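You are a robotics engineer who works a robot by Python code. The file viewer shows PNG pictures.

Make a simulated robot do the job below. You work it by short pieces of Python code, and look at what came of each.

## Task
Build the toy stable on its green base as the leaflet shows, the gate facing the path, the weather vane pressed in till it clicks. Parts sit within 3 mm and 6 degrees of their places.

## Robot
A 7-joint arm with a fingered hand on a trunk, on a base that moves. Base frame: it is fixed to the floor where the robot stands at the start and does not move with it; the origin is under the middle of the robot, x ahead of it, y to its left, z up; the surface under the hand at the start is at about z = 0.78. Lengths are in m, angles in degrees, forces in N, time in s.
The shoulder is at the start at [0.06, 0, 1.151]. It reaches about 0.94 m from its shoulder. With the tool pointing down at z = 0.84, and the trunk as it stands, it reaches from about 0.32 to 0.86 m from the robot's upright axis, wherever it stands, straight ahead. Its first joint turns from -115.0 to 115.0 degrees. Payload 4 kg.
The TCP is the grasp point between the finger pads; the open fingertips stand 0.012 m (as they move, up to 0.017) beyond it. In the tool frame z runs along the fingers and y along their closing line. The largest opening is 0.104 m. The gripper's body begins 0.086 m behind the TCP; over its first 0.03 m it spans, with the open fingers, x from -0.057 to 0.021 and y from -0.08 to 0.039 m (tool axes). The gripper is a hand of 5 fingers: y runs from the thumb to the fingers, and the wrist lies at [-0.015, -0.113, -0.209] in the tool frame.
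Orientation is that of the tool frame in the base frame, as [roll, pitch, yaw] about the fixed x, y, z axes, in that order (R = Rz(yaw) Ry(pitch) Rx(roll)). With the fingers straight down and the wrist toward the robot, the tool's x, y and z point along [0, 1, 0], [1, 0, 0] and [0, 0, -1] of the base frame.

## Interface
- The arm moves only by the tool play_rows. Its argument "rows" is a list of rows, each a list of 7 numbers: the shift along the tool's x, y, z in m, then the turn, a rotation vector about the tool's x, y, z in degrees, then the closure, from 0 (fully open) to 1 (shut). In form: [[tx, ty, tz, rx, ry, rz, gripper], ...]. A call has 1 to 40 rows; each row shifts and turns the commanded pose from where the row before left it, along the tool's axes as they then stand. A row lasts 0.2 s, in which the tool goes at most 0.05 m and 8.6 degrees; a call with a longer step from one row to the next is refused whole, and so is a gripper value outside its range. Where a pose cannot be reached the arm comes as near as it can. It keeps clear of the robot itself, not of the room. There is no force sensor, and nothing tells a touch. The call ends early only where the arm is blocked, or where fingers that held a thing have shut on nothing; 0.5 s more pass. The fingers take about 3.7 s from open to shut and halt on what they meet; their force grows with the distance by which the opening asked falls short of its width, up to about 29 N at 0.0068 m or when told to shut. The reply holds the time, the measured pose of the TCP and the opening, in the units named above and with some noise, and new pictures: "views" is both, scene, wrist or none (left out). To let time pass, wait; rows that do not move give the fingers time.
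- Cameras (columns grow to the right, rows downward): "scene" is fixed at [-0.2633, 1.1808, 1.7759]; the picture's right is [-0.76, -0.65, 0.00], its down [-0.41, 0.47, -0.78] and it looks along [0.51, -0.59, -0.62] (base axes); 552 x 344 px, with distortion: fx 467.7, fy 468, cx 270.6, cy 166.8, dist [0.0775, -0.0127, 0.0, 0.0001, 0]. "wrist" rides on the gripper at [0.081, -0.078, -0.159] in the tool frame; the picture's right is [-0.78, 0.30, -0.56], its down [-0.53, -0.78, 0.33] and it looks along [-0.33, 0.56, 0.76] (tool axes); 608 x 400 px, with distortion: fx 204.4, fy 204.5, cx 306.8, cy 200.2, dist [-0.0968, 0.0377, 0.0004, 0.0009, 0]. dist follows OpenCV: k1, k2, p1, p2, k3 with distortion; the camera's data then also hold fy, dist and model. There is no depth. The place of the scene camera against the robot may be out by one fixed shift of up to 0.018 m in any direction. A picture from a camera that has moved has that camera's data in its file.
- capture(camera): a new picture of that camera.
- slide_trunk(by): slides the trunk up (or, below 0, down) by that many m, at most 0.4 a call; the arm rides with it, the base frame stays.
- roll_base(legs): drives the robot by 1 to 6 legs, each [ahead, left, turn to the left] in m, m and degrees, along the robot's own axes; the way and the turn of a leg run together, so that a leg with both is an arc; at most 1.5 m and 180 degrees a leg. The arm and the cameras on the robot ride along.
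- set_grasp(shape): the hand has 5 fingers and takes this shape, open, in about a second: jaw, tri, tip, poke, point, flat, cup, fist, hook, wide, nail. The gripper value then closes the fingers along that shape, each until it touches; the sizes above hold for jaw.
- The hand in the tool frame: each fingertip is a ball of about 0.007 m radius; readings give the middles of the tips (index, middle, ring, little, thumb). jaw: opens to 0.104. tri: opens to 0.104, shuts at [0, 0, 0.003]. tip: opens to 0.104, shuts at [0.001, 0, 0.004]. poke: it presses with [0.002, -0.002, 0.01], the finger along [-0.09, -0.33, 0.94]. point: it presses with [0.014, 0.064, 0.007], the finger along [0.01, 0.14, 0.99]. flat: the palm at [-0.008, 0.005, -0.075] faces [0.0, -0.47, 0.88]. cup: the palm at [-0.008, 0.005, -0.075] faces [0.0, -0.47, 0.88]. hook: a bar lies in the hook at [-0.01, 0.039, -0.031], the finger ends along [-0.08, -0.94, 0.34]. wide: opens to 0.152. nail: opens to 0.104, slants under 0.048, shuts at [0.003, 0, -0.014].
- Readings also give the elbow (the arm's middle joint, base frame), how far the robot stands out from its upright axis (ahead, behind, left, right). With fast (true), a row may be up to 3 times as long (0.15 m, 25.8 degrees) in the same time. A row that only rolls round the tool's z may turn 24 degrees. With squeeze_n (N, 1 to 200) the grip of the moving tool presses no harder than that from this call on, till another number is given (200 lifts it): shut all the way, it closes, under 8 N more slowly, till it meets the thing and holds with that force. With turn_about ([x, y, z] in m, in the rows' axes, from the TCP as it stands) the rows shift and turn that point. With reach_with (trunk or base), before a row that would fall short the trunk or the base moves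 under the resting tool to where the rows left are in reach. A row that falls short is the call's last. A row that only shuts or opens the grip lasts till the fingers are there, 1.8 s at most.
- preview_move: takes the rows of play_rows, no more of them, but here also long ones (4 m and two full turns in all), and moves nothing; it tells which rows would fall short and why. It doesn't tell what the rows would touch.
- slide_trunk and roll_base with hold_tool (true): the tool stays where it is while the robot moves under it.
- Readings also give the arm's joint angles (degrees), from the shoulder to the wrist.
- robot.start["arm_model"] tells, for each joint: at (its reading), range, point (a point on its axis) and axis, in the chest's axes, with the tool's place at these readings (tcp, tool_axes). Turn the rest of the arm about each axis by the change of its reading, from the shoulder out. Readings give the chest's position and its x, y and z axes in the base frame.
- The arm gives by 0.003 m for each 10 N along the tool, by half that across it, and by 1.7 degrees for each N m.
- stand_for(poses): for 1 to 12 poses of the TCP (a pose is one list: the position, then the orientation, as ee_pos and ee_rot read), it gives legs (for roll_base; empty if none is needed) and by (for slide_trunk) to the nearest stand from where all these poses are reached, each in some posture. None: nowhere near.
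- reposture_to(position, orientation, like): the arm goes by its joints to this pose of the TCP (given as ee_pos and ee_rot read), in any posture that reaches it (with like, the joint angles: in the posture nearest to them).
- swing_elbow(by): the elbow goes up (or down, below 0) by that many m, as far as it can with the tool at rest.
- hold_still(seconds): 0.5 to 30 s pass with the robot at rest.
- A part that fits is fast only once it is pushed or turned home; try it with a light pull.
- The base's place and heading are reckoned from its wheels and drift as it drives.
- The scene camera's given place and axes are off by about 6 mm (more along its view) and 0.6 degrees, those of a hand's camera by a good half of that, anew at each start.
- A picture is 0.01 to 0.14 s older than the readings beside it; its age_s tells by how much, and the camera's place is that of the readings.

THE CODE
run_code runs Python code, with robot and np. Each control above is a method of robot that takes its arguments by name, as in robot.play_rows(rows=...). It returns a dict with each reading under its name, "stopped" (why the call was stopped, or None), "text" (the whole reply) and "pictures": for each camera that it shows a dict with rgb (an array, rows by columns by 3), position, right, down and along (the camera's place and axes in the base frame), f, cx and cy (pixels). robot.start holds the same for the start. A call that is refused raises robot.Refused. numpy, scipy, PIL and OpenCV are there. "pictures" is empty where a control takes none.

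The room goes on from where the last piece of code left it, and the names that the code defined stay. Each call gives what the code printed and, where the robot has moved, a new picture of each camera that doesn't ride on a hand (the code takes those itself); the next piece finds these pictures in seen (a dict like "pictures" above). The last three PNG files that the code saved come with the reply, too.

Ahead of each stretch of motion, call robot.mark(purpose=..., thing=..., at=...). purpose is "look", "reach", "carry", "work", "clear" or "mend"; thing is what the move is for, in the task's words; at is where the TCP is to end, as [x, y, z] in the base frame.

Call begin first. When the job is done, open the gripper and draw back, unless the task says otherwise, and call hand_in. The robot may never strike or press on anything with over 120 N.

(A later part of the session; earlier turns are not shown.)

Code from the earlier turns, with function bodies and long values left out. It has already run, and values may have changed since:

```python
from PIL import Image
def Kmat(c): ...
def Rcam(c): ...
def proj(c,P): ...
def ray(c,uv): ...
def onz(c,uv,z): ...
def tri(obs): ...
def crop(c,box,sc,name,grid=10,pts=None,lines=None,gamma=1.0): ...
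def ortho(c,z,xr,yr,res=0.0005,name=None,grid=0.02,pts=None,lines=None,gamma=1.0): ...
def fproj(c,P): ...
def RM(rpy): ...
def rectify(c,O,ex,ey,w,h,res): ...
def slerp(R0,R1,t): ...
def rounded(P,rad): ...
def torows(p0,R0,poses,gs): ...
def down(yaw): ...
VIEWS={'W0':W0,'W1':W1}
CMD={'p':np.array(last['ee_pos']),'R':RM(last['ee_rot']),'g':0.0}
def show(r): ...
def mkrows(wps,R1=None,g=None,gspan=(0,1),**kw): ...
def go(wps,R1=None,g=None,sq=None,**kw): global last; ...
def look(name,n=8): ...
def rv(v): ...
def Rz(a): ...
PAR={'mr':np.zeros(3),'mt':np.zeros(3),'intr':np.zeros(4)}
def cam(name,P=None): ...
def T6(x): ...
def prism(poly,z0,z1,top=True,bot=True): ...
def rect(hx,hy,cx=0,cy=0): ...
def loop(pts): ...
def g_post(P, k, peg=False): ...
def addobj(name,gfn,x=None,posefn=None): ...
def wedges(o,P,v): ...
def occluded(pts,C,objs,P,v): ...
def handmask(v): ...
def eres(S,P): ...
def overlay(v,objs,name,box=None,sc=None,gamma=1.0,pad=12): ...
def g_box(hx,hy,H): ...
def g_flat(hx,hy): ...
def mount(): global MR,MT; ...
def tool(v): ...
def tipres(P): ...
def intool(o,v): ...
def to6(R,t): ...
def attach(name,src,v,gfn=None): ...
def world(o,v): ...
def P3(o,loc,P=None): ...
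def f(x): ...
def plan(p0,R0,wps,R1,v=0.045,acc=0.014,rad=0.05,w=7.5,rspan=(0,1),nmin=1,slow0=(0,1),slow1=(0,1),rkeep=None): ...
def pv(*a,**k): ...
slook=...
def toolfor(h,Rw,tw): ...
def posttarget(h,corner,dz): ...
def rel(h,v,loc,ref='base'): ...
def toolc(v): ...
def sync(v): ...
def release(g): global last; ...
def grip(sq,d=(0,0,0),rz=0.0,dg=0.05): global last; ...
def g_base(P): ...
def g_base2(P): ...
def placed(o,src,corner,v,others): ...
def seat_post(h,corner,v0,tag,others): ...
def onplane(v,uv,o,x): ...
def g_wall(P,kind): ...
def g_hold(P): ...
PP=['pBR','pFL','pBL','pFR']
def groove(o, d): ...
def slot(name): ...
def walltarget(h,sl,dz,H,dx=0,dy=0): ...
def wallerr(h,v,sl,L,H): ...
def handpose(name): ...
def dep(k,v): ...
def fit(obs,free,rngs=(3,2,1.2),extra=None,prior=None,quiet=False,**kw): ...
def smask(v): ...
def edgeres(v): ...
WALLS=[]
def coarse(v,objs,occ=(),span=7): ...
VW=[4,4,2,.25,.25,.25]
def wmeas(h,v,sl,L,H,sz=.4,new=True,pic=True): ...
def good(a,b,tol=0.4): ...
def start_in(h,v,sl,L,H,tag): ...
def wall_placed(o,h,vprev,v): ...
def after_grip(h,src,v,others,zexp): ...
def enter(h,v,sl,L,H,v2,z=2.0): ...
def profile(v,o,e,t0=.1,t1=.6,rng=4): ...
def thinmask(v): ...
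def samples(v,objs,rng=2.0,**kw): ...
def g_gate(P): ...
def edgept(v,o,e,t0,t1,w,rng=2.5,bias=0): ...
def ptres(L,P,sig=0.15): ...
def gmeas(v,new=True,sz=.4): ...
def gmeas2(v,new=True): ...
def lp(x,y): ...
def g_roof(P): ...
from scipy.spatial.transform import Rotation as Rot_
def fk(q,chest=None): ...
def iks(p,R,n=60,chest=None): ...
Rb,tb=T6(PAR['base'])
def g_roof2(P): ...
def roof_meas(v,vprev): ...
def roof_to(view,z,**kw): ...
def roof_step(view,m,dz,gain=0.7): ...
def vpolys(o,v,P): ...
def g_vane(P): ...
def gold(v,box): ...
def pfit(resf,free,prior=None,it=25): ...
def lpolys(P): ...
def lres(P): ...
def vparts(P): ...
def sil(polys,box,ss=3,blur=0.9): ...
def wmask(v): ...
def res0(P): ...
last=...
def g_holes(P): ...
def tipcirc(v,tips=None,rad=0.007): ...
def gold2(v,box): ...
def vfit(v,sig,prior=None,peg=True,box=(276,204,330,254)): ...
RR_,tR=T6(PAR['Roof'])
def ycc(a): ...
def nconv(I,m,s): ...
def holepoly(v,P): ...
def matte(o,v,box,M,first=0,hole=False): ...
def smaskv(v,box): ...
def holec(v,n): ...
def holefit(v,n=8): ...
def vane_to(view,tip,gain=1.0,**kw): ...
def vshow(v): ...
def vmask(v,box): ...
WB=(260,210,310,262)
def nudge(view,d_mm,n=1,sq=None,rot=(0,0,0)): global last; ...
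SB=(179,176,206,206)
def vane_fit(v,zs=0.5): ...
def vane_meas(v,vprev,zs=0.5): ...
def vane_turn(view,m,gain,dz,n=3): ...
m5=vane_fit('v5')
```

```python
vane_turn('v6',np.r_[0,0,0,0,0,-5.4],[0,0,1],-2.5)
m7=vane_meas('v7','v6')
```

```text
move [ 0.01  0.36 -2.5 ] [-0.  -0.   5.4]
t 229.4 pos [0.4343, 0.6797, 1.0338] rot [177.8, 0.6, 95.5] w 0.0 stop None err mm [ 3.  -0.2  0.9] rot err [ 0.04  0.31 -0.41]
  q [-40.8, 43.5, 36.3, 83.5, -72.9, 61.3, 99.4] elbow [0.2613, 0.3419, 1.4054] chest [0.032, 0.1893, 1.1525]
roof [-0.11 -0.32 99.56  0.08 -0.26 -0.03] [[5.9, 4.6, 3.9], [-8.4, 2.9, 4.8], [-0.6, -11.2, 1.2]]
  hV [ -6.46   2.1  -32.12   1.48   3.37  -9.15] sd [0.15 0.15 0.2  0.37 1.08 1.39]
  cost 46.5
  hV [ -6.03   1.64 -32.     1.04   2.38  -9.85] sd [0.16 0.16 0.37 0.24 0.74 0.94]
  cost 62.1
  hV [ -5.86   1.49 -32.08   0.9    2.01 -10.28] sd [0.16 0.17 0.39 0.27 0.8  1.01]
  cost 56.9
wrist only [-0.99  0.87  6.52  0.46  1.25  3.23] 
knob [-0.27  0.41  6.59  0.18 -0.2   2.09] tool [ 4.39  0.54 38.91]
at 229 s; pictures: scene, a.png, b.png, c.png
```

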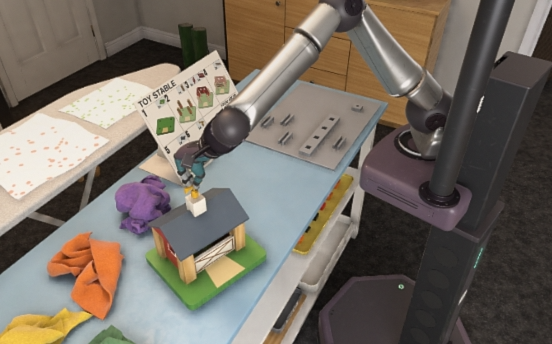

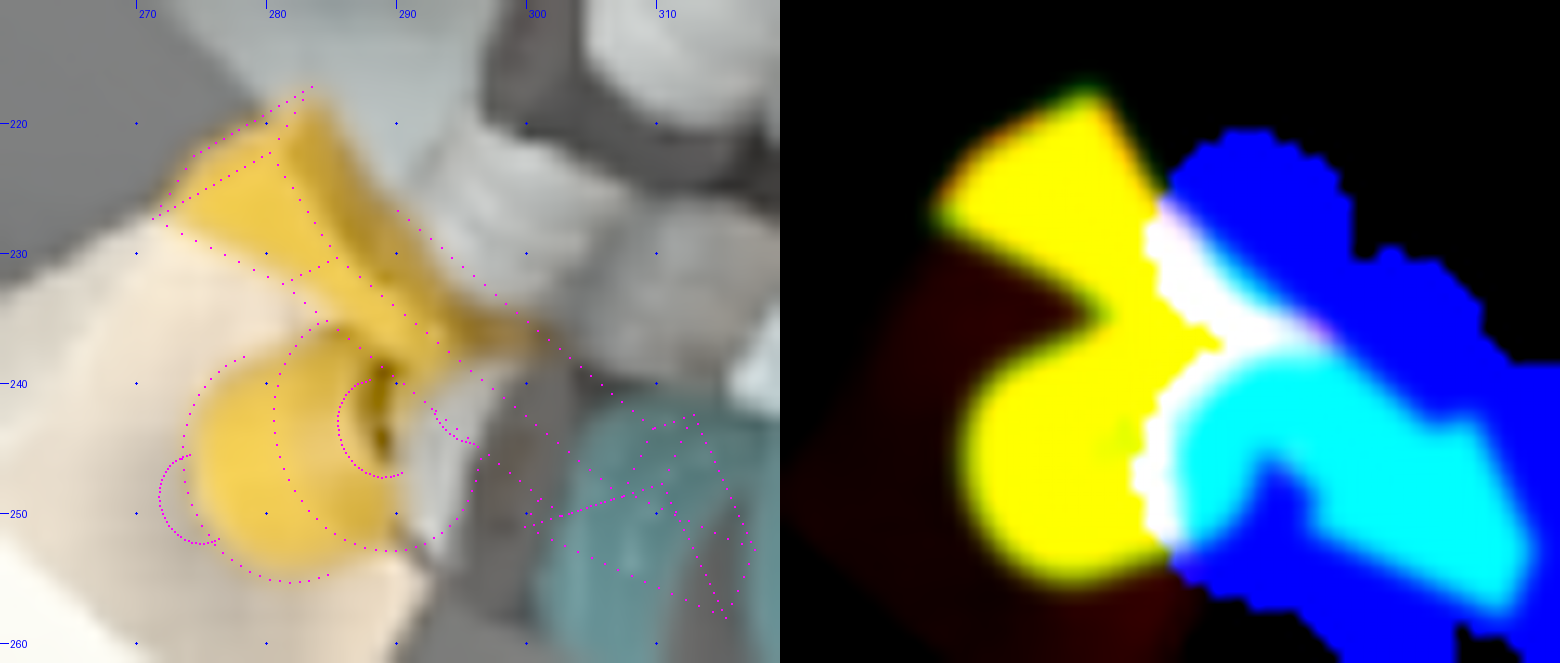

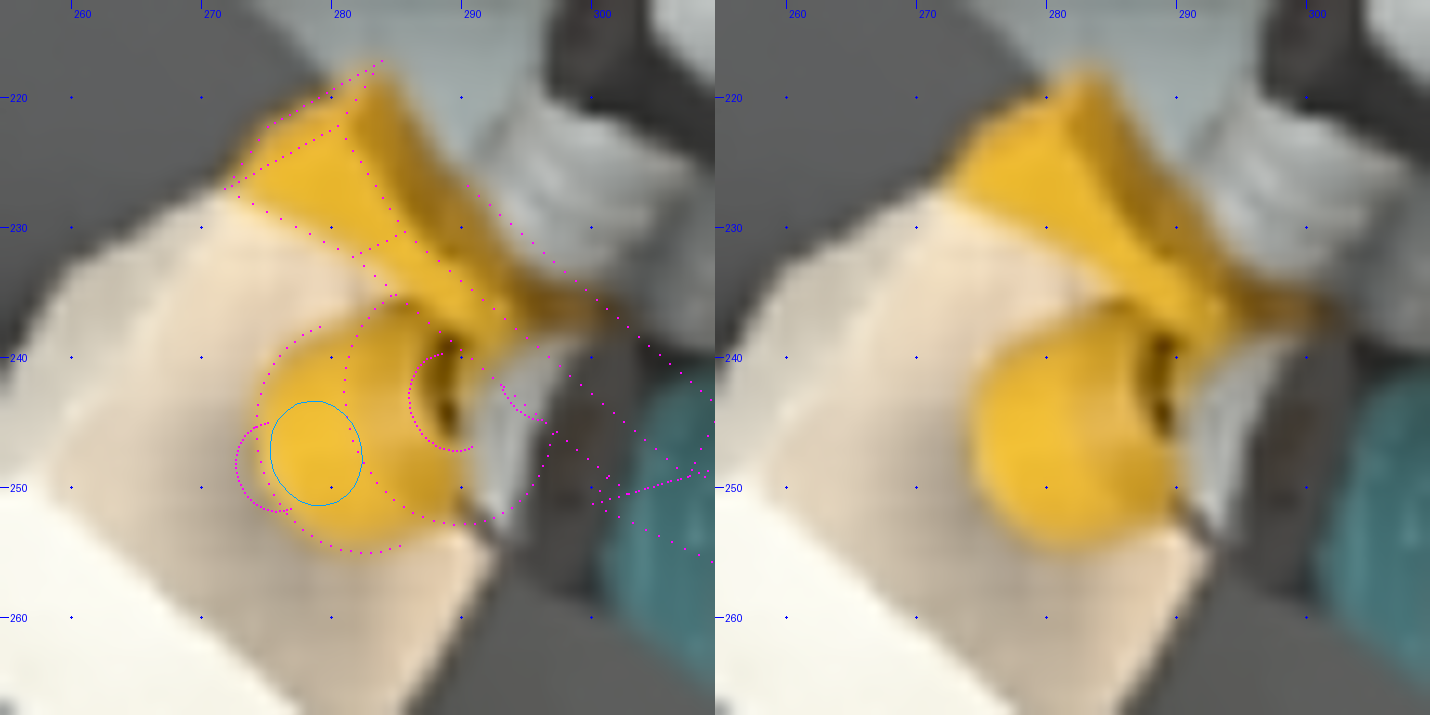

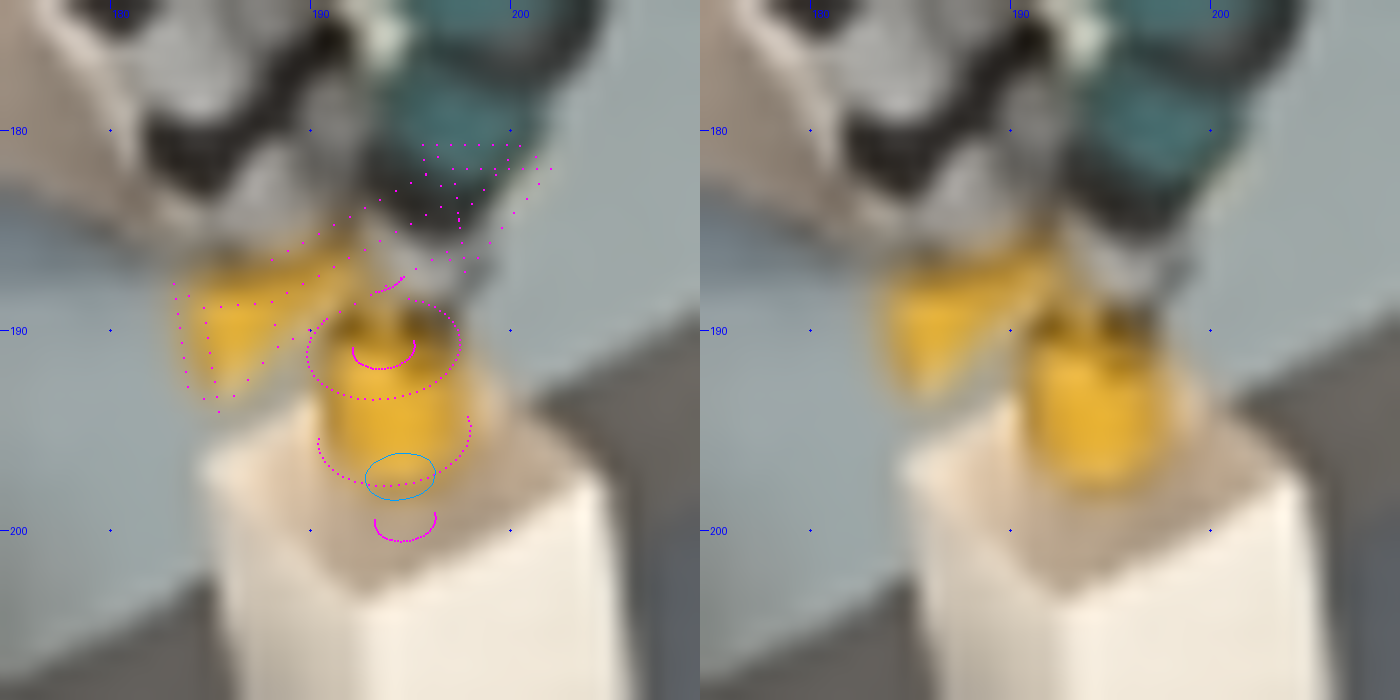

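```python
sync('v7')
robot.mark(purpose='work',thing='weather vane',at=(CMD['p']-[0,0,0.007]).tolist())
vane_turn('v7',np.r_[0,0,0,0,0,1.5],[0,0,1],-5.0)
m8=vane_meas('v8','v7',zs=1.0)
```

```text
move [ 0.01 -0.11 -5.  ] [-0.  -0.  -1.5]
t 230.6 pos [0.4339, 0.6784, 1.0291] rot [177.7, 0.5, 94.5] w 0.0 stop None err mm [ 1.9 -1.5 -0.4] rot err [0.22 0.23 0.42]
  q [-41.3, 44.0, 35.9, 83.2, -73.1, 61.6, 100.7] elbow [0.2625, 0.3478, 1.4046] chest [0.0319, 0.1892, 1.1525]
roof [-0.25 -0.36 99.56  0.08 -0.26 -0.09] [[7.1, 3.7, 3.3], [-8.4, 2.9, 4.8], [-2.4, -11.8, 2.6]]
  hV [ -6.43   1.6  -32.06   1.22   4.22  -4.88] sd [0.16 0.16 0.2  0.33 1.1  1.37]
  cost 41.8
  hV [ -6.1    1.24 -31.57   0.72   2.97  -5.66] sd [0.2  0.22 0.56 0.24 0.82 0.94]
  cost 52.1
  hV [ -5.95   1.13 -31.45   0.53   2.46  -6.07] sd [0.2  0.21 0.53 0.26 0.91 1.07]
  cost 52.5
wrist only [-1.01  1.09  2.34  0.16  1.97  6.54] 
knob [-0.47  0.73  2.97 -0.17  0.11  5.34] tool [ 4.08  1.06 34.67]
at 231 s; pictures: scene, a.png, b.png, c.png
```

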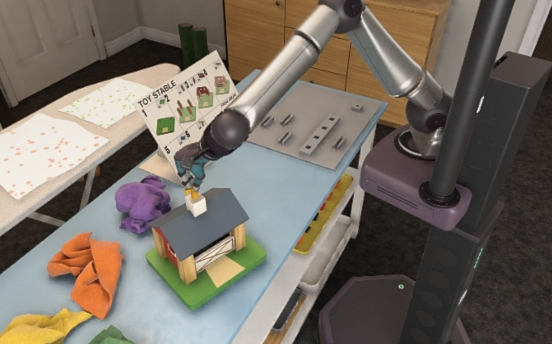

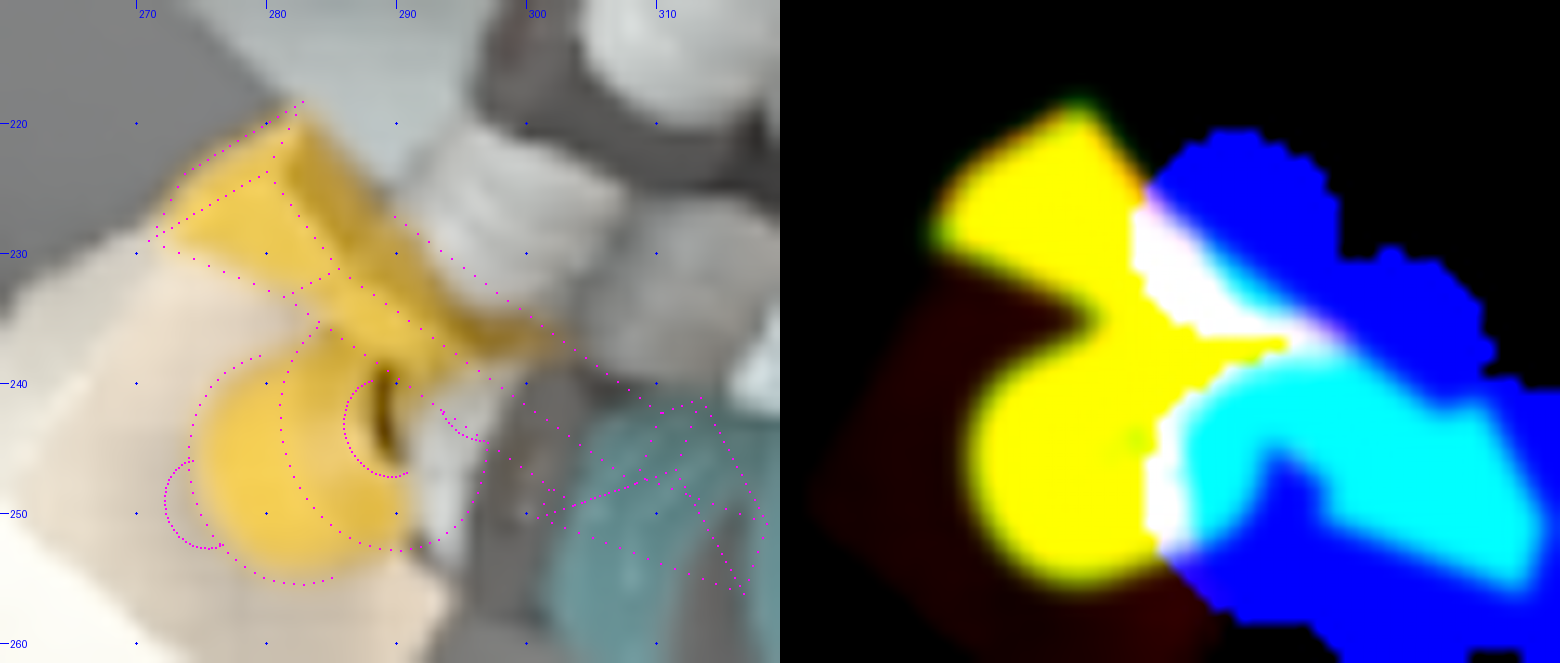

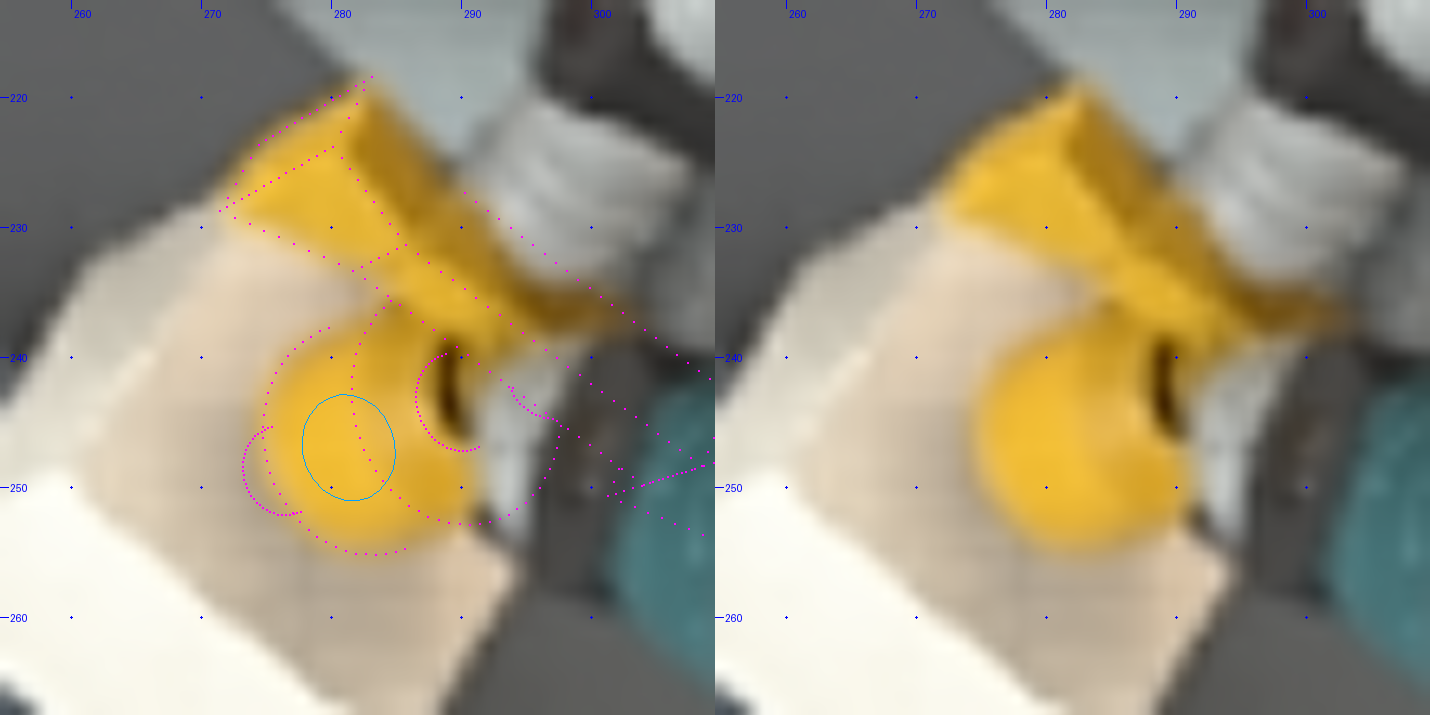

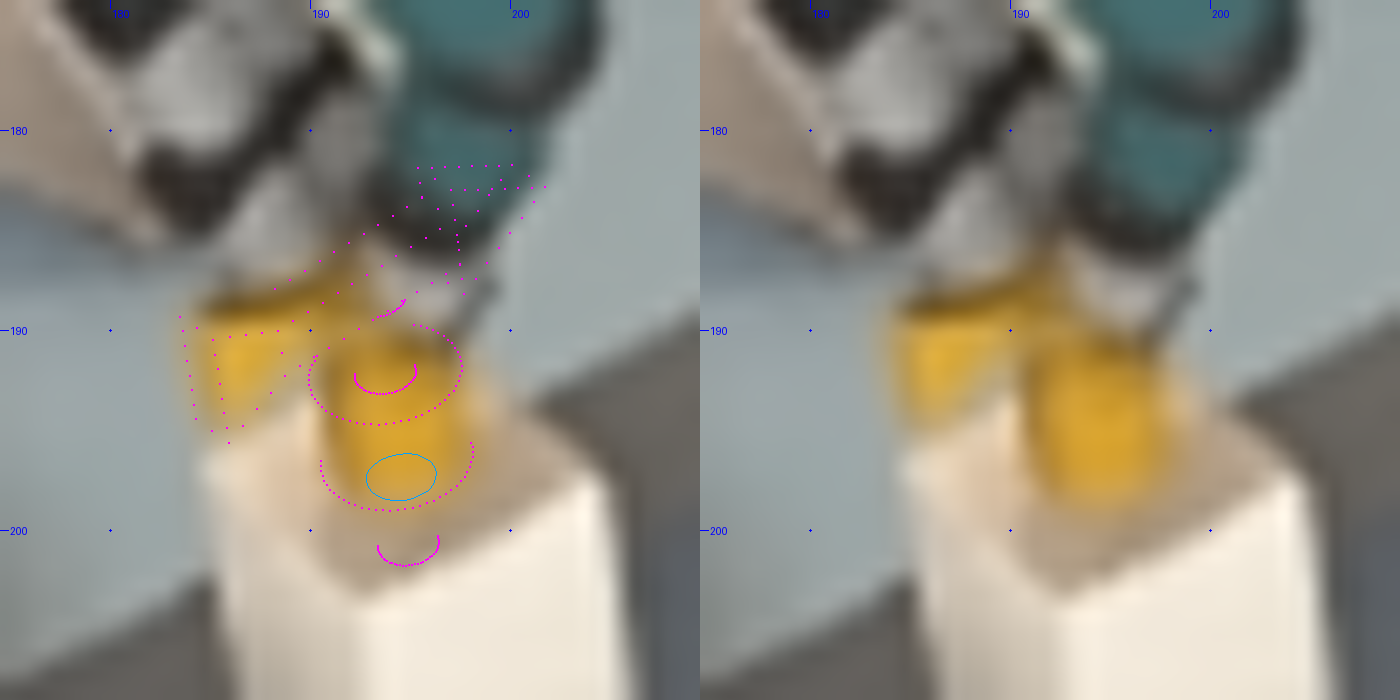

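```python
vane_turn('v8',np.r_[0,0,0,0,0,6.5],[0,0,1],0.0,n=2)
m9=vane_meas('v9','v8',zs=1.0)
```

```text
move [ 0.07 -0.47  0.  ] [-0.  -0.  -6.5]
t 231.5 pos [0.4341, 0.6791, 1.029] rot [177.6, 0.5, 88.3] w 0.0 stop None err mm [ 2.3 -1.  -1.3] rot err [0.15 0.19 0.24]
  q [-43.6, 45.1, 34.5, 80.8, -71.4, 66.1, 104.7] elbow [0.2602, 0.3571, 1.4005] chest [0.032, 0.1894, 1.1525]
roof [-0.18 -0.42 99.56  0.08 -0.26 -0.13] [[7.1, 3.7, 3.3], [-8.4, 2.9, 4.8], [-2.4, -11.8, 2.6]]
  hV [ -6.47   1.86 -31.43   1.51   4.4   -3.96] sd [0.15 0.15 0.2  0.33 0.88 1.07]
  cost 50.1
  hV [ -5.8    1.23 -31.89   0.94   3.11  -5.37] sd [0.21 0.22 0.56 0.25 0.84 1.  ]
  cost 66.0
  hV [ -5.7    1.05 -31.95   0.75   3.    -5.62] sd [0.21 0.22 0.56 0.29 0.9  1.05]
  cost 63.5
wrist only [-1.18  1.38  1.78  0.65  2.09  1.13] 
knob [-0.32  0.63  1.3   0.02  0.64 -0.54] tool [ 4.    0.44 33.48]
at 231 s; pictures: scene, a.png, b.png, c.png
```

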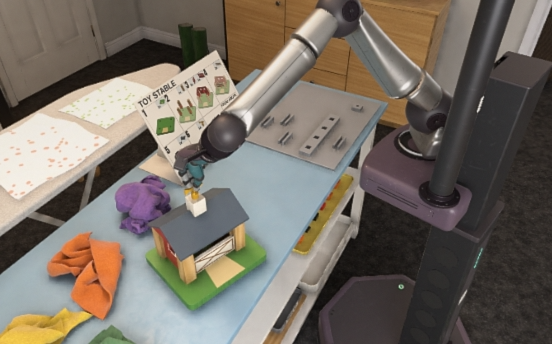

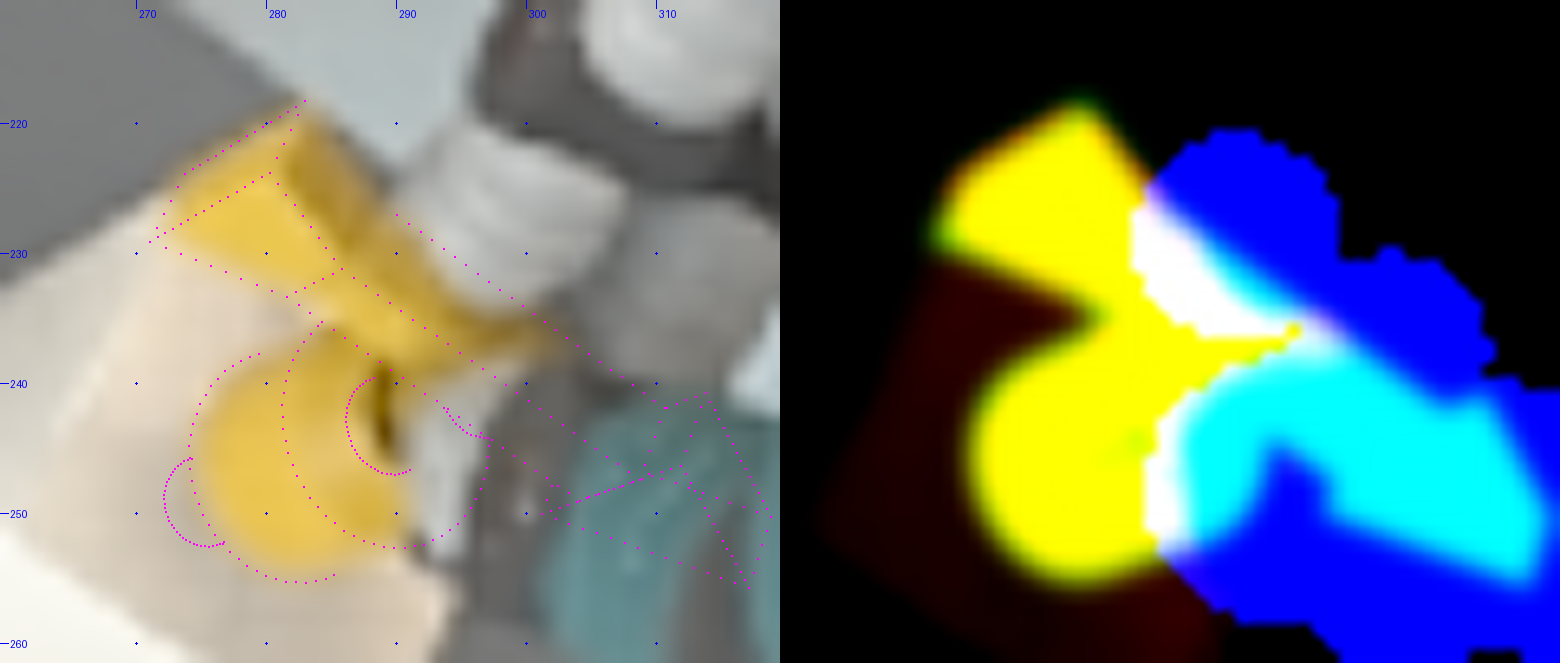

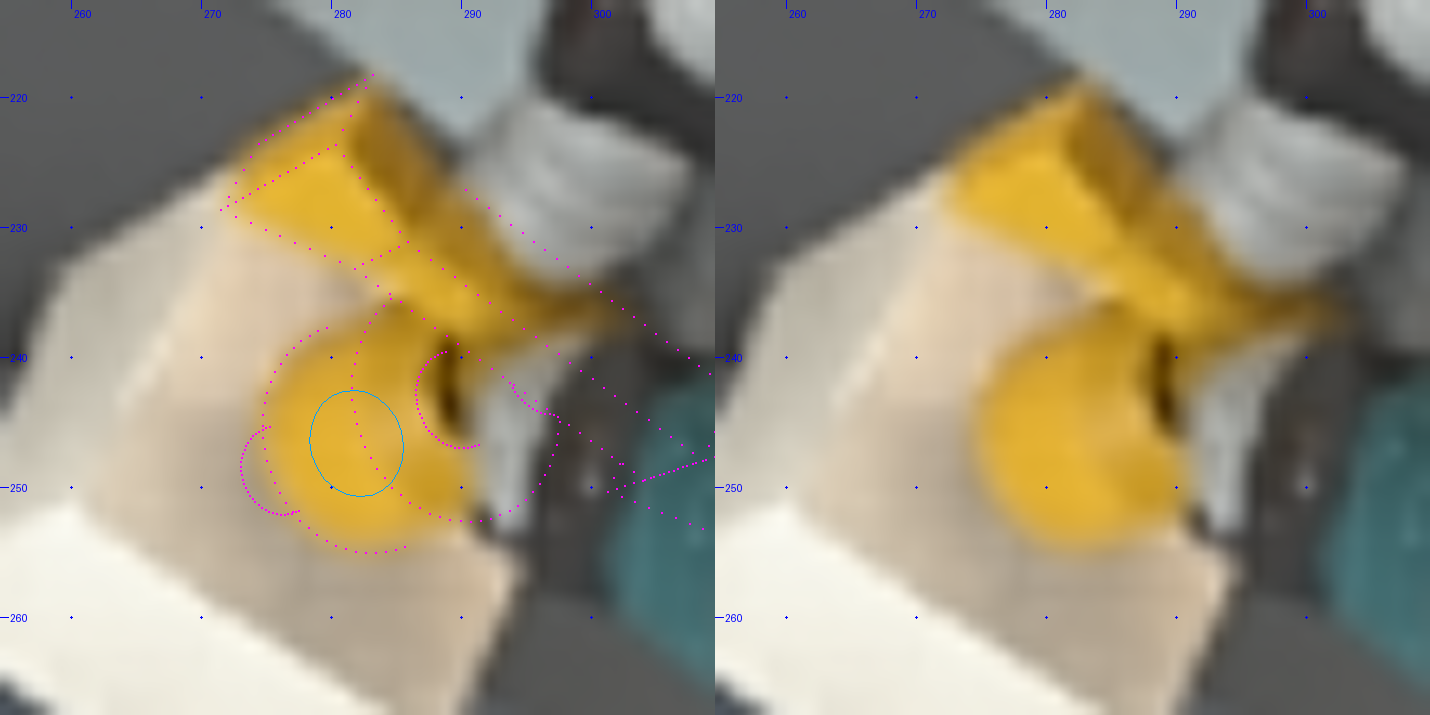

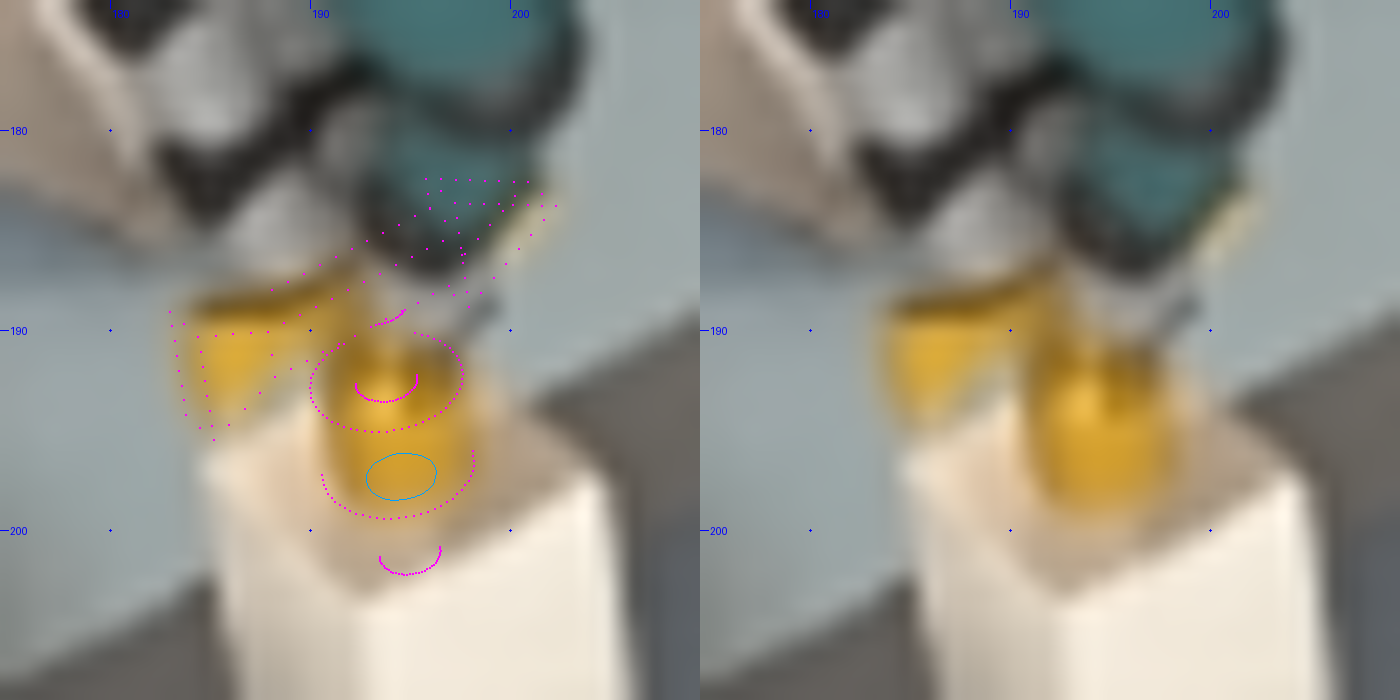

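```python
nudge('v9',[0,0,-6.0],n=3)
print(last['text'])
m10=vane_meas('v10','v9',zs=1.5)
```

```text
t 232.2 pos [0.4344, 0.679, 1.0278] rot [177.5, 0.3, 88.1] w 0.0 stop None err mm [ 2.8 -0.9  4.7] rot err [ 0.32  0.12 -0.08]
  q [-43.8, 45.4, 34.3, 80.6, -71.6, 66.0, 105.0] elbow [0.2569, 0.3579, 1.3973] chest [0.032, 0.1887, 1.1528]
time: 232.2
ee_pos: [0.4344, 0.679, 1.0278]
ee_rot: [177.5, 0.3, 88.1]
width: 0.0
shape: tri
fingertips: [[0.0071, 0.0037, 0.0033], [-0.0084, 0.0029, 0.0048], [-0.0249, -0.0048, -0.0645], [-0.0369, -0.0046, -0.0702], [-0.0024, -0.0118, 0.0026]]
joint angles: [-43.8, 45.4, 34.3, 80.6, -71.6, 66.0, 105.0]
elbow: [0.2569, 0.3579, 1.3973]
joints allow a turn about the tool's z of: [80.0, -180.0]
trunk travel left (down, up): [-0.731, 0.259]
robot x, y, heading: [0.0219, 0.1847, -0.1]
stands out: [0.457, 0.276, 0.532, 0.276]
chest position: [0.032, 0.1887, 1.1528]
chest axes: [[1.0, 0.0017, -0.0097], [-0.0017, 1.0, -0.0029], [0.0097, 0.0029, 0.9999]]
roof [-0.24 -0.28 99.56  0.08 -0.26 -0.04] [[7.1, 3.7, 3.3], [-8.4, 2.9, 4.8], [-2.4, -11.8, 2.6]]
  hV [ -6.17   1.04 -31.9    0.66   5.11  -3.96] sd [0.15 0.14 0.2  0.34 1.06 1.28]
  cost 46.3
  hV [ -5.84   0.71 -31.36   0.1    3.53  -5.24] sd [0.22 0.24 0.6  0.25 0.9  1.06]
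  cost 65.7
  hV [ -5.77   0.63 -31.23   0.02   3.18  -5.61] sd [0.22 0.22 0.59 0.26 0.92 1.05]
  cost 61.0
wrist only [-0.7   1.07  0.31 -0.17  2.6   0.95] 
knob [-0.3   0.7   1.   -0.63  0.62 -0.7 ] tool [ 3.96  1.01 32.47]
at 232 s; pictures: scene, a.png, b.png, c.png
```

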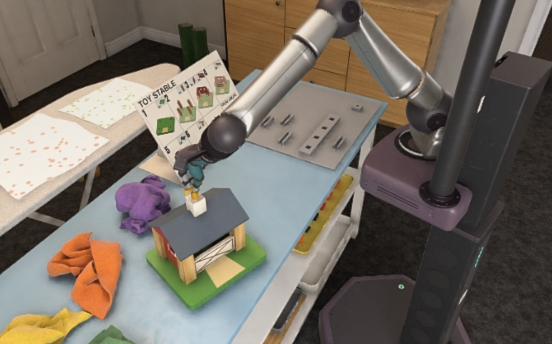

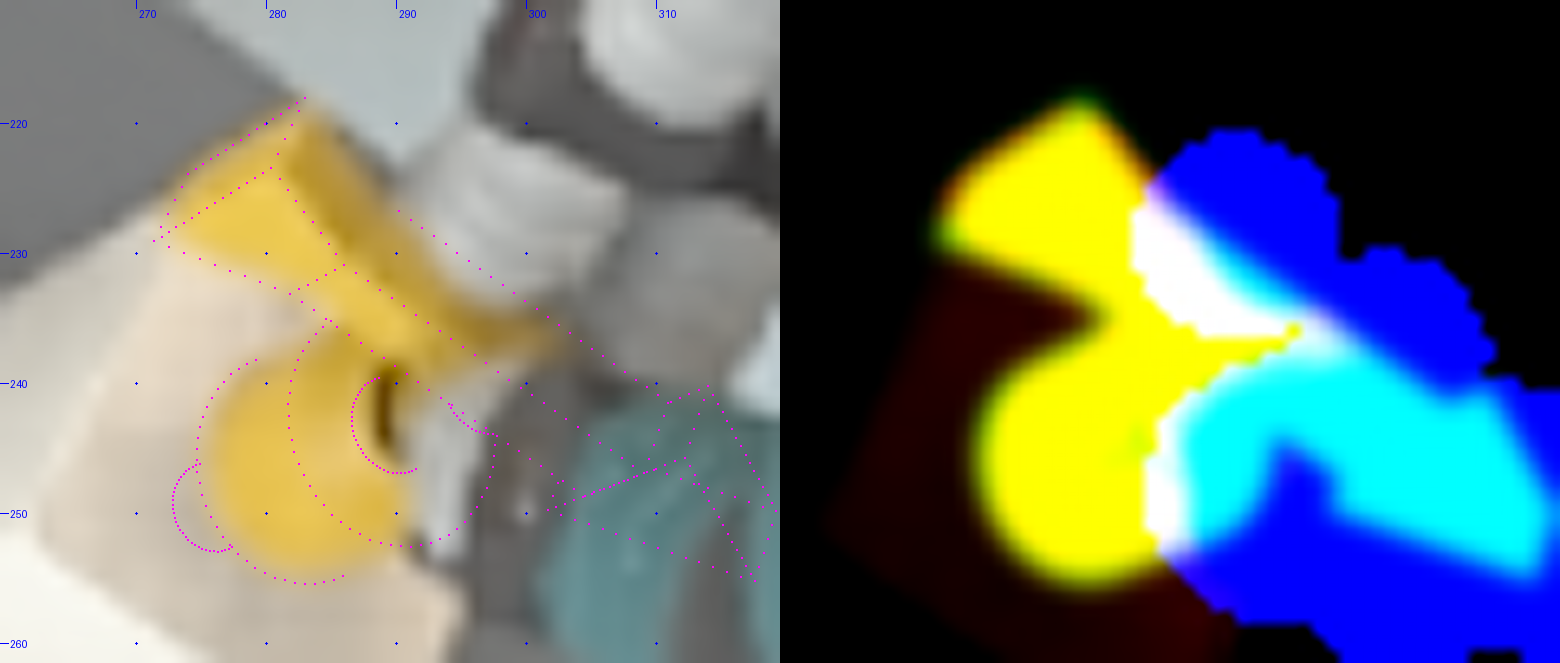

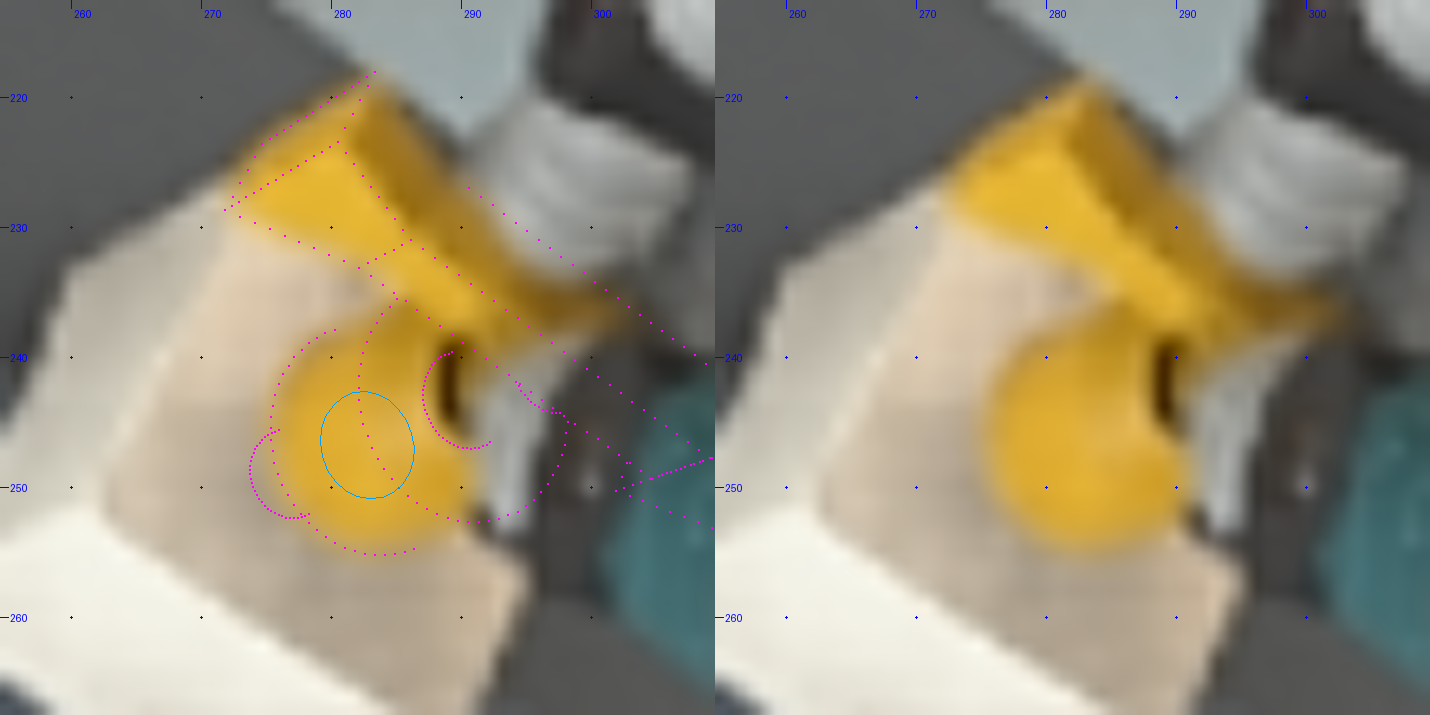

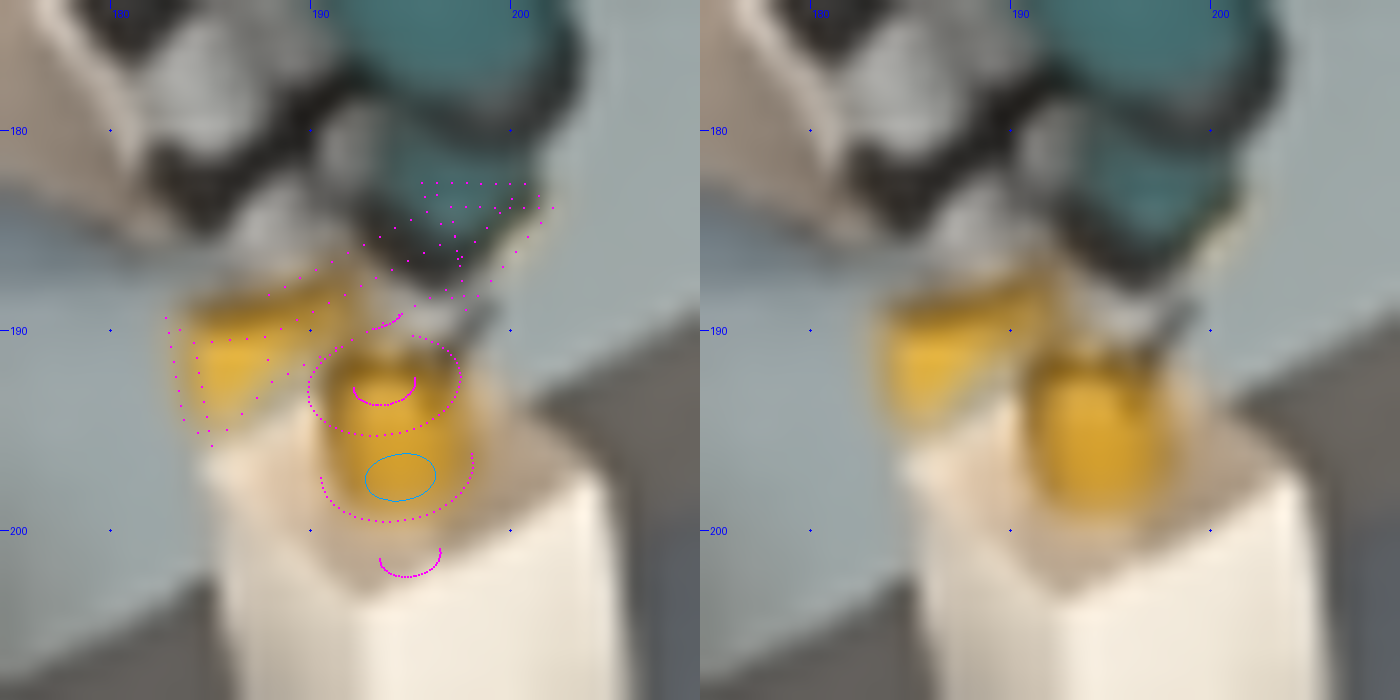

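```python
nudge('v10',[0,0,-4.0],n=2)
m11=vane_meas('v11','v10',zs=1.5)
```

```text
t 232.9 pos [0.4341, 0.6783, 1.0267] rot [177.4, 0.2, 88.1] w 0.0 stop None err mm [ 2.5 -2.2  2.6] rot err [ 0.35  0.16 -0.02]
  q [-43.8, 45.5, 34.2, 80.6, -71.7, 65.8, 105.1] elbow [0.2614, 0.3576, 1.3992] chest [0.0308, 0.1892, 1.1518]
roof [-0.22 -0.36 99.56  0.08 -0.26 -0.1 ] [[7.1, 3.7, 3.3], [-8.4, 2.9, 4.8], [-0.8, -10.2, 1.8]]
  hV [ -6.2    0.89 -31.18   0.65   5.36  -3.5 ] sd [0.15 0.15 0.2  0.33 1.18 1.5 ]
  cost 42.7
  hV [ -5.75   0.57 -31.01   0.3    3.82  -4.76] sd [0.24 0.25 0.64 0.24 0.84 0.97]
  cost 71.1
  hV [ -5.68   0.54 -30.81   0.21   3.4   -5.09] sd [0.23 0.25 0.64 0.23 0.81 0.92]
  cost 68.0
wrist only [-0.64  1.    0.23 -0.09  2.75  1.41] 
knob [-0.11  0.69  0.63 -0.35  0.77 -0.18] tool [ 4.04  0.94 31.69]
at 233 s; pictures: scene, a.png, b.png, c.png
```

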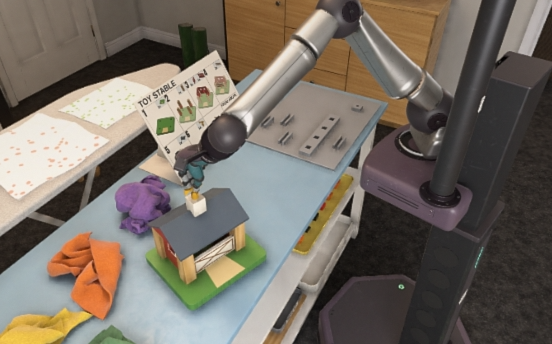

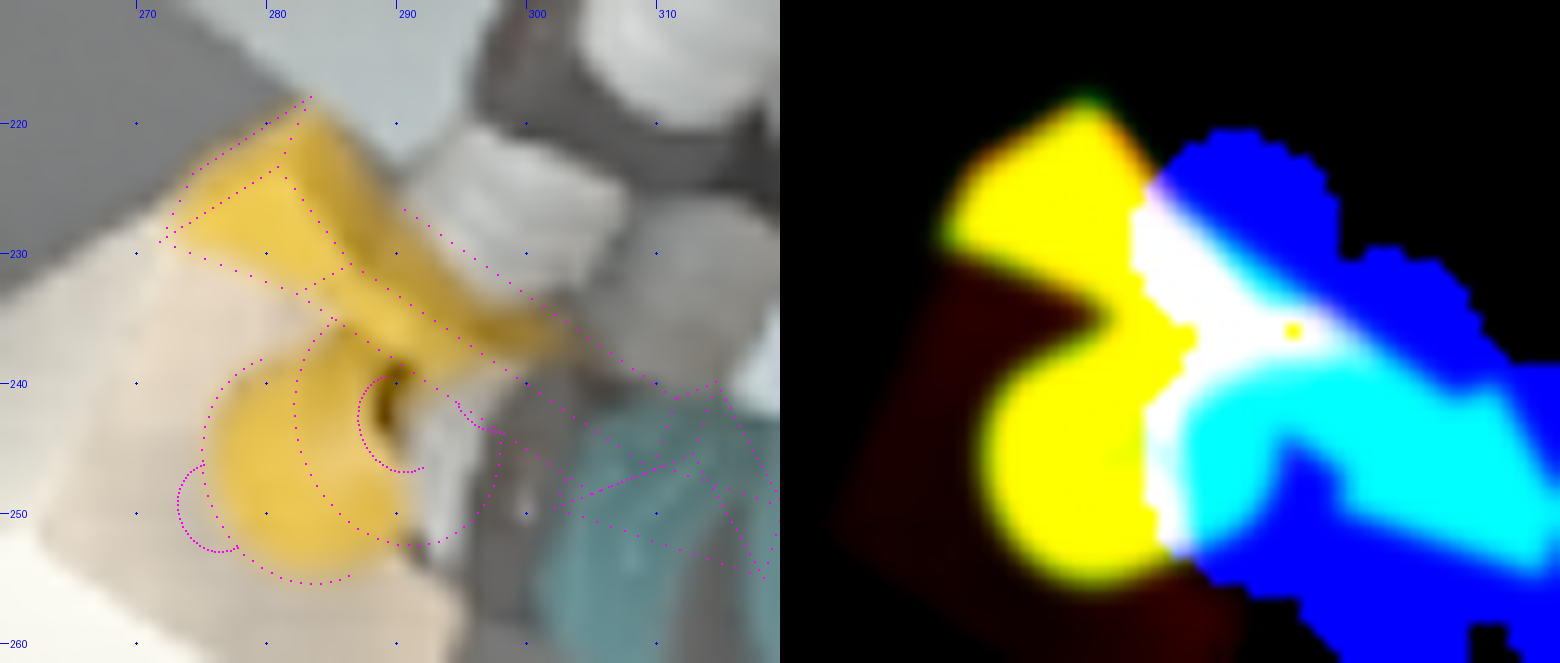

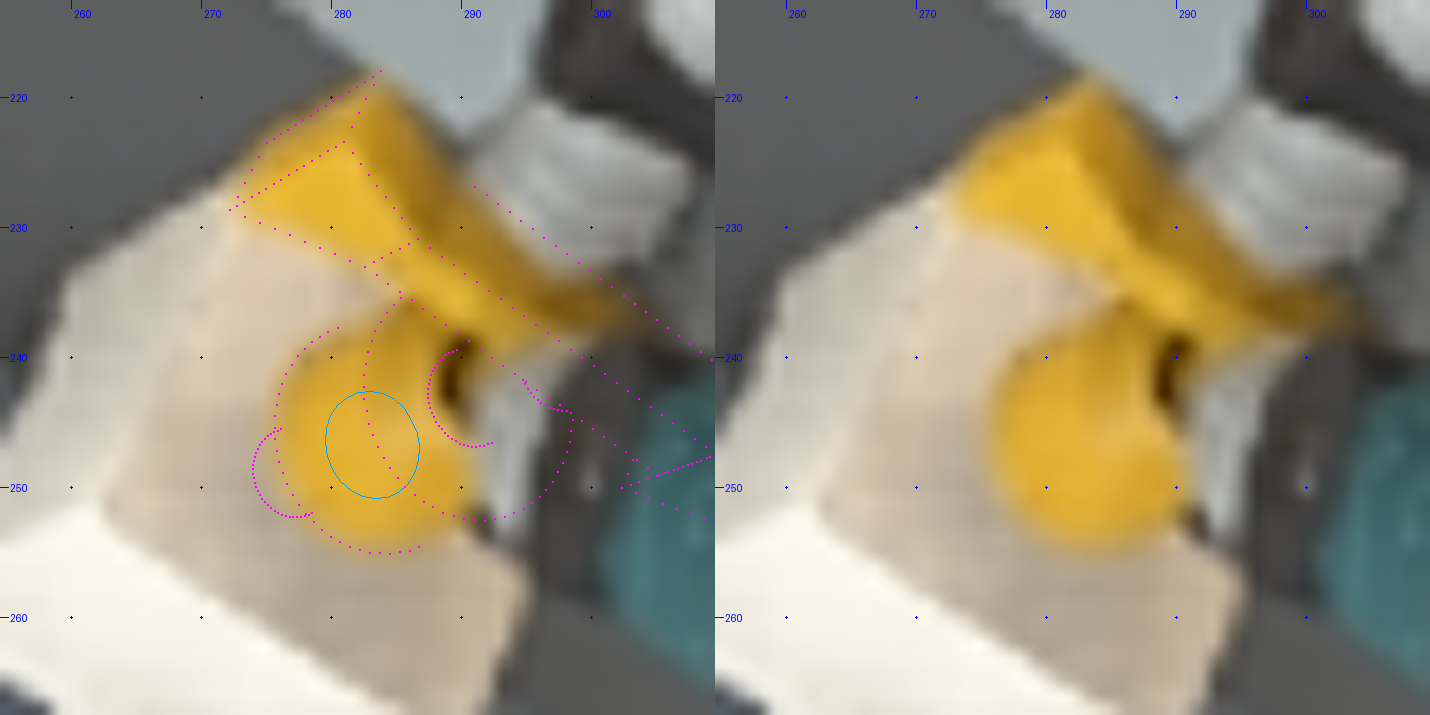

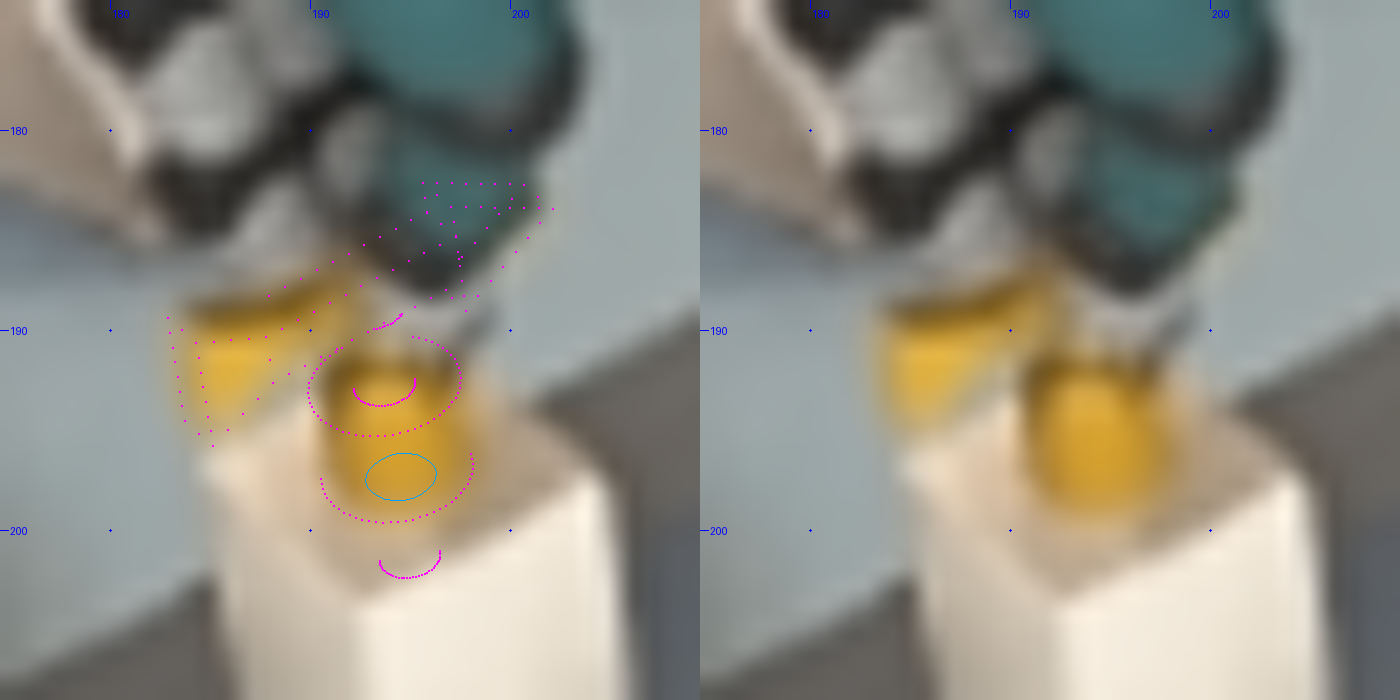

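```python
def vane_meas2(v,vprev):
    look(v,12);slook('S'+v,v,10);PAR['v_'+v]=PAR['v_'+vprev].copy()
    fit({v:(['Roof','base'],PP+WALLS+['hV']),'S'+v:(['Roof'],['hV'])},{'v_'+v:VW,'Roof':[2,2,5,2,2,2]},rngs=(4,2,1.2,1.2),quiet=True)
    print('roof',rel('Roof',v,[0,0,-88]),(VIEWS[v]['tips'][[0,1,4]]*1e3).round(1).tolist())
    return vane_fit(v,1.5)
nudge('v11',[0,0,8.0],n=3)
m12=vane_meas2('v12','v11')
```

```text
t 233.9 pos [0.4328, 0.6783, 1.0266] rot [177.7, 0.5, 88.1] w 0.0 stop None err mm [ 1.1 -2.1 -8.7] rot err [-0.04  0.57  0.04]
  q [-43.8, 45.3, 34.2, 80.6, -71.2, 66.0, 104.7] elbow [0.2583, 0.3598, 1.3993] chest [0.0327, 0.1881, 1.1528]
roof [-0.67 -0.24 99.62  0.02 -0.52 -0.06] [[8.4, 3.7, 3.7], [-9.2, 1.6, 2.1], [0.0, -11.2, 3.6]]
  hV [ -6.55   1.76 -30.78  -0.39   2.09  -6.87] sd [0.15 0.14 0.2  0.31 0.6  0.76]
  cost 48.3
  hV [ -6.24   1.56 -30.21  -0.56   1.49  -6.57] sd [0.24 0.24 0.64 0.26 0.68 0.79]
  cost 62.8
  hV [ -6.1    1.39 -30.29  -0.63   1.77  -6.15] sd [0.23 0.23 0.62 0.24 0.69 0.82]
  cost 61.5
wrist only [-1.08  1.4   1.1  -1.12 -0.32 -2.02] 
knob [-0.62  1.08  1.61 -1.34 -0.66 -1.29] tool [ 3.19  0.9  32.23]
at 234 s; pictures: scene, a.png, b.png, c.png
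```

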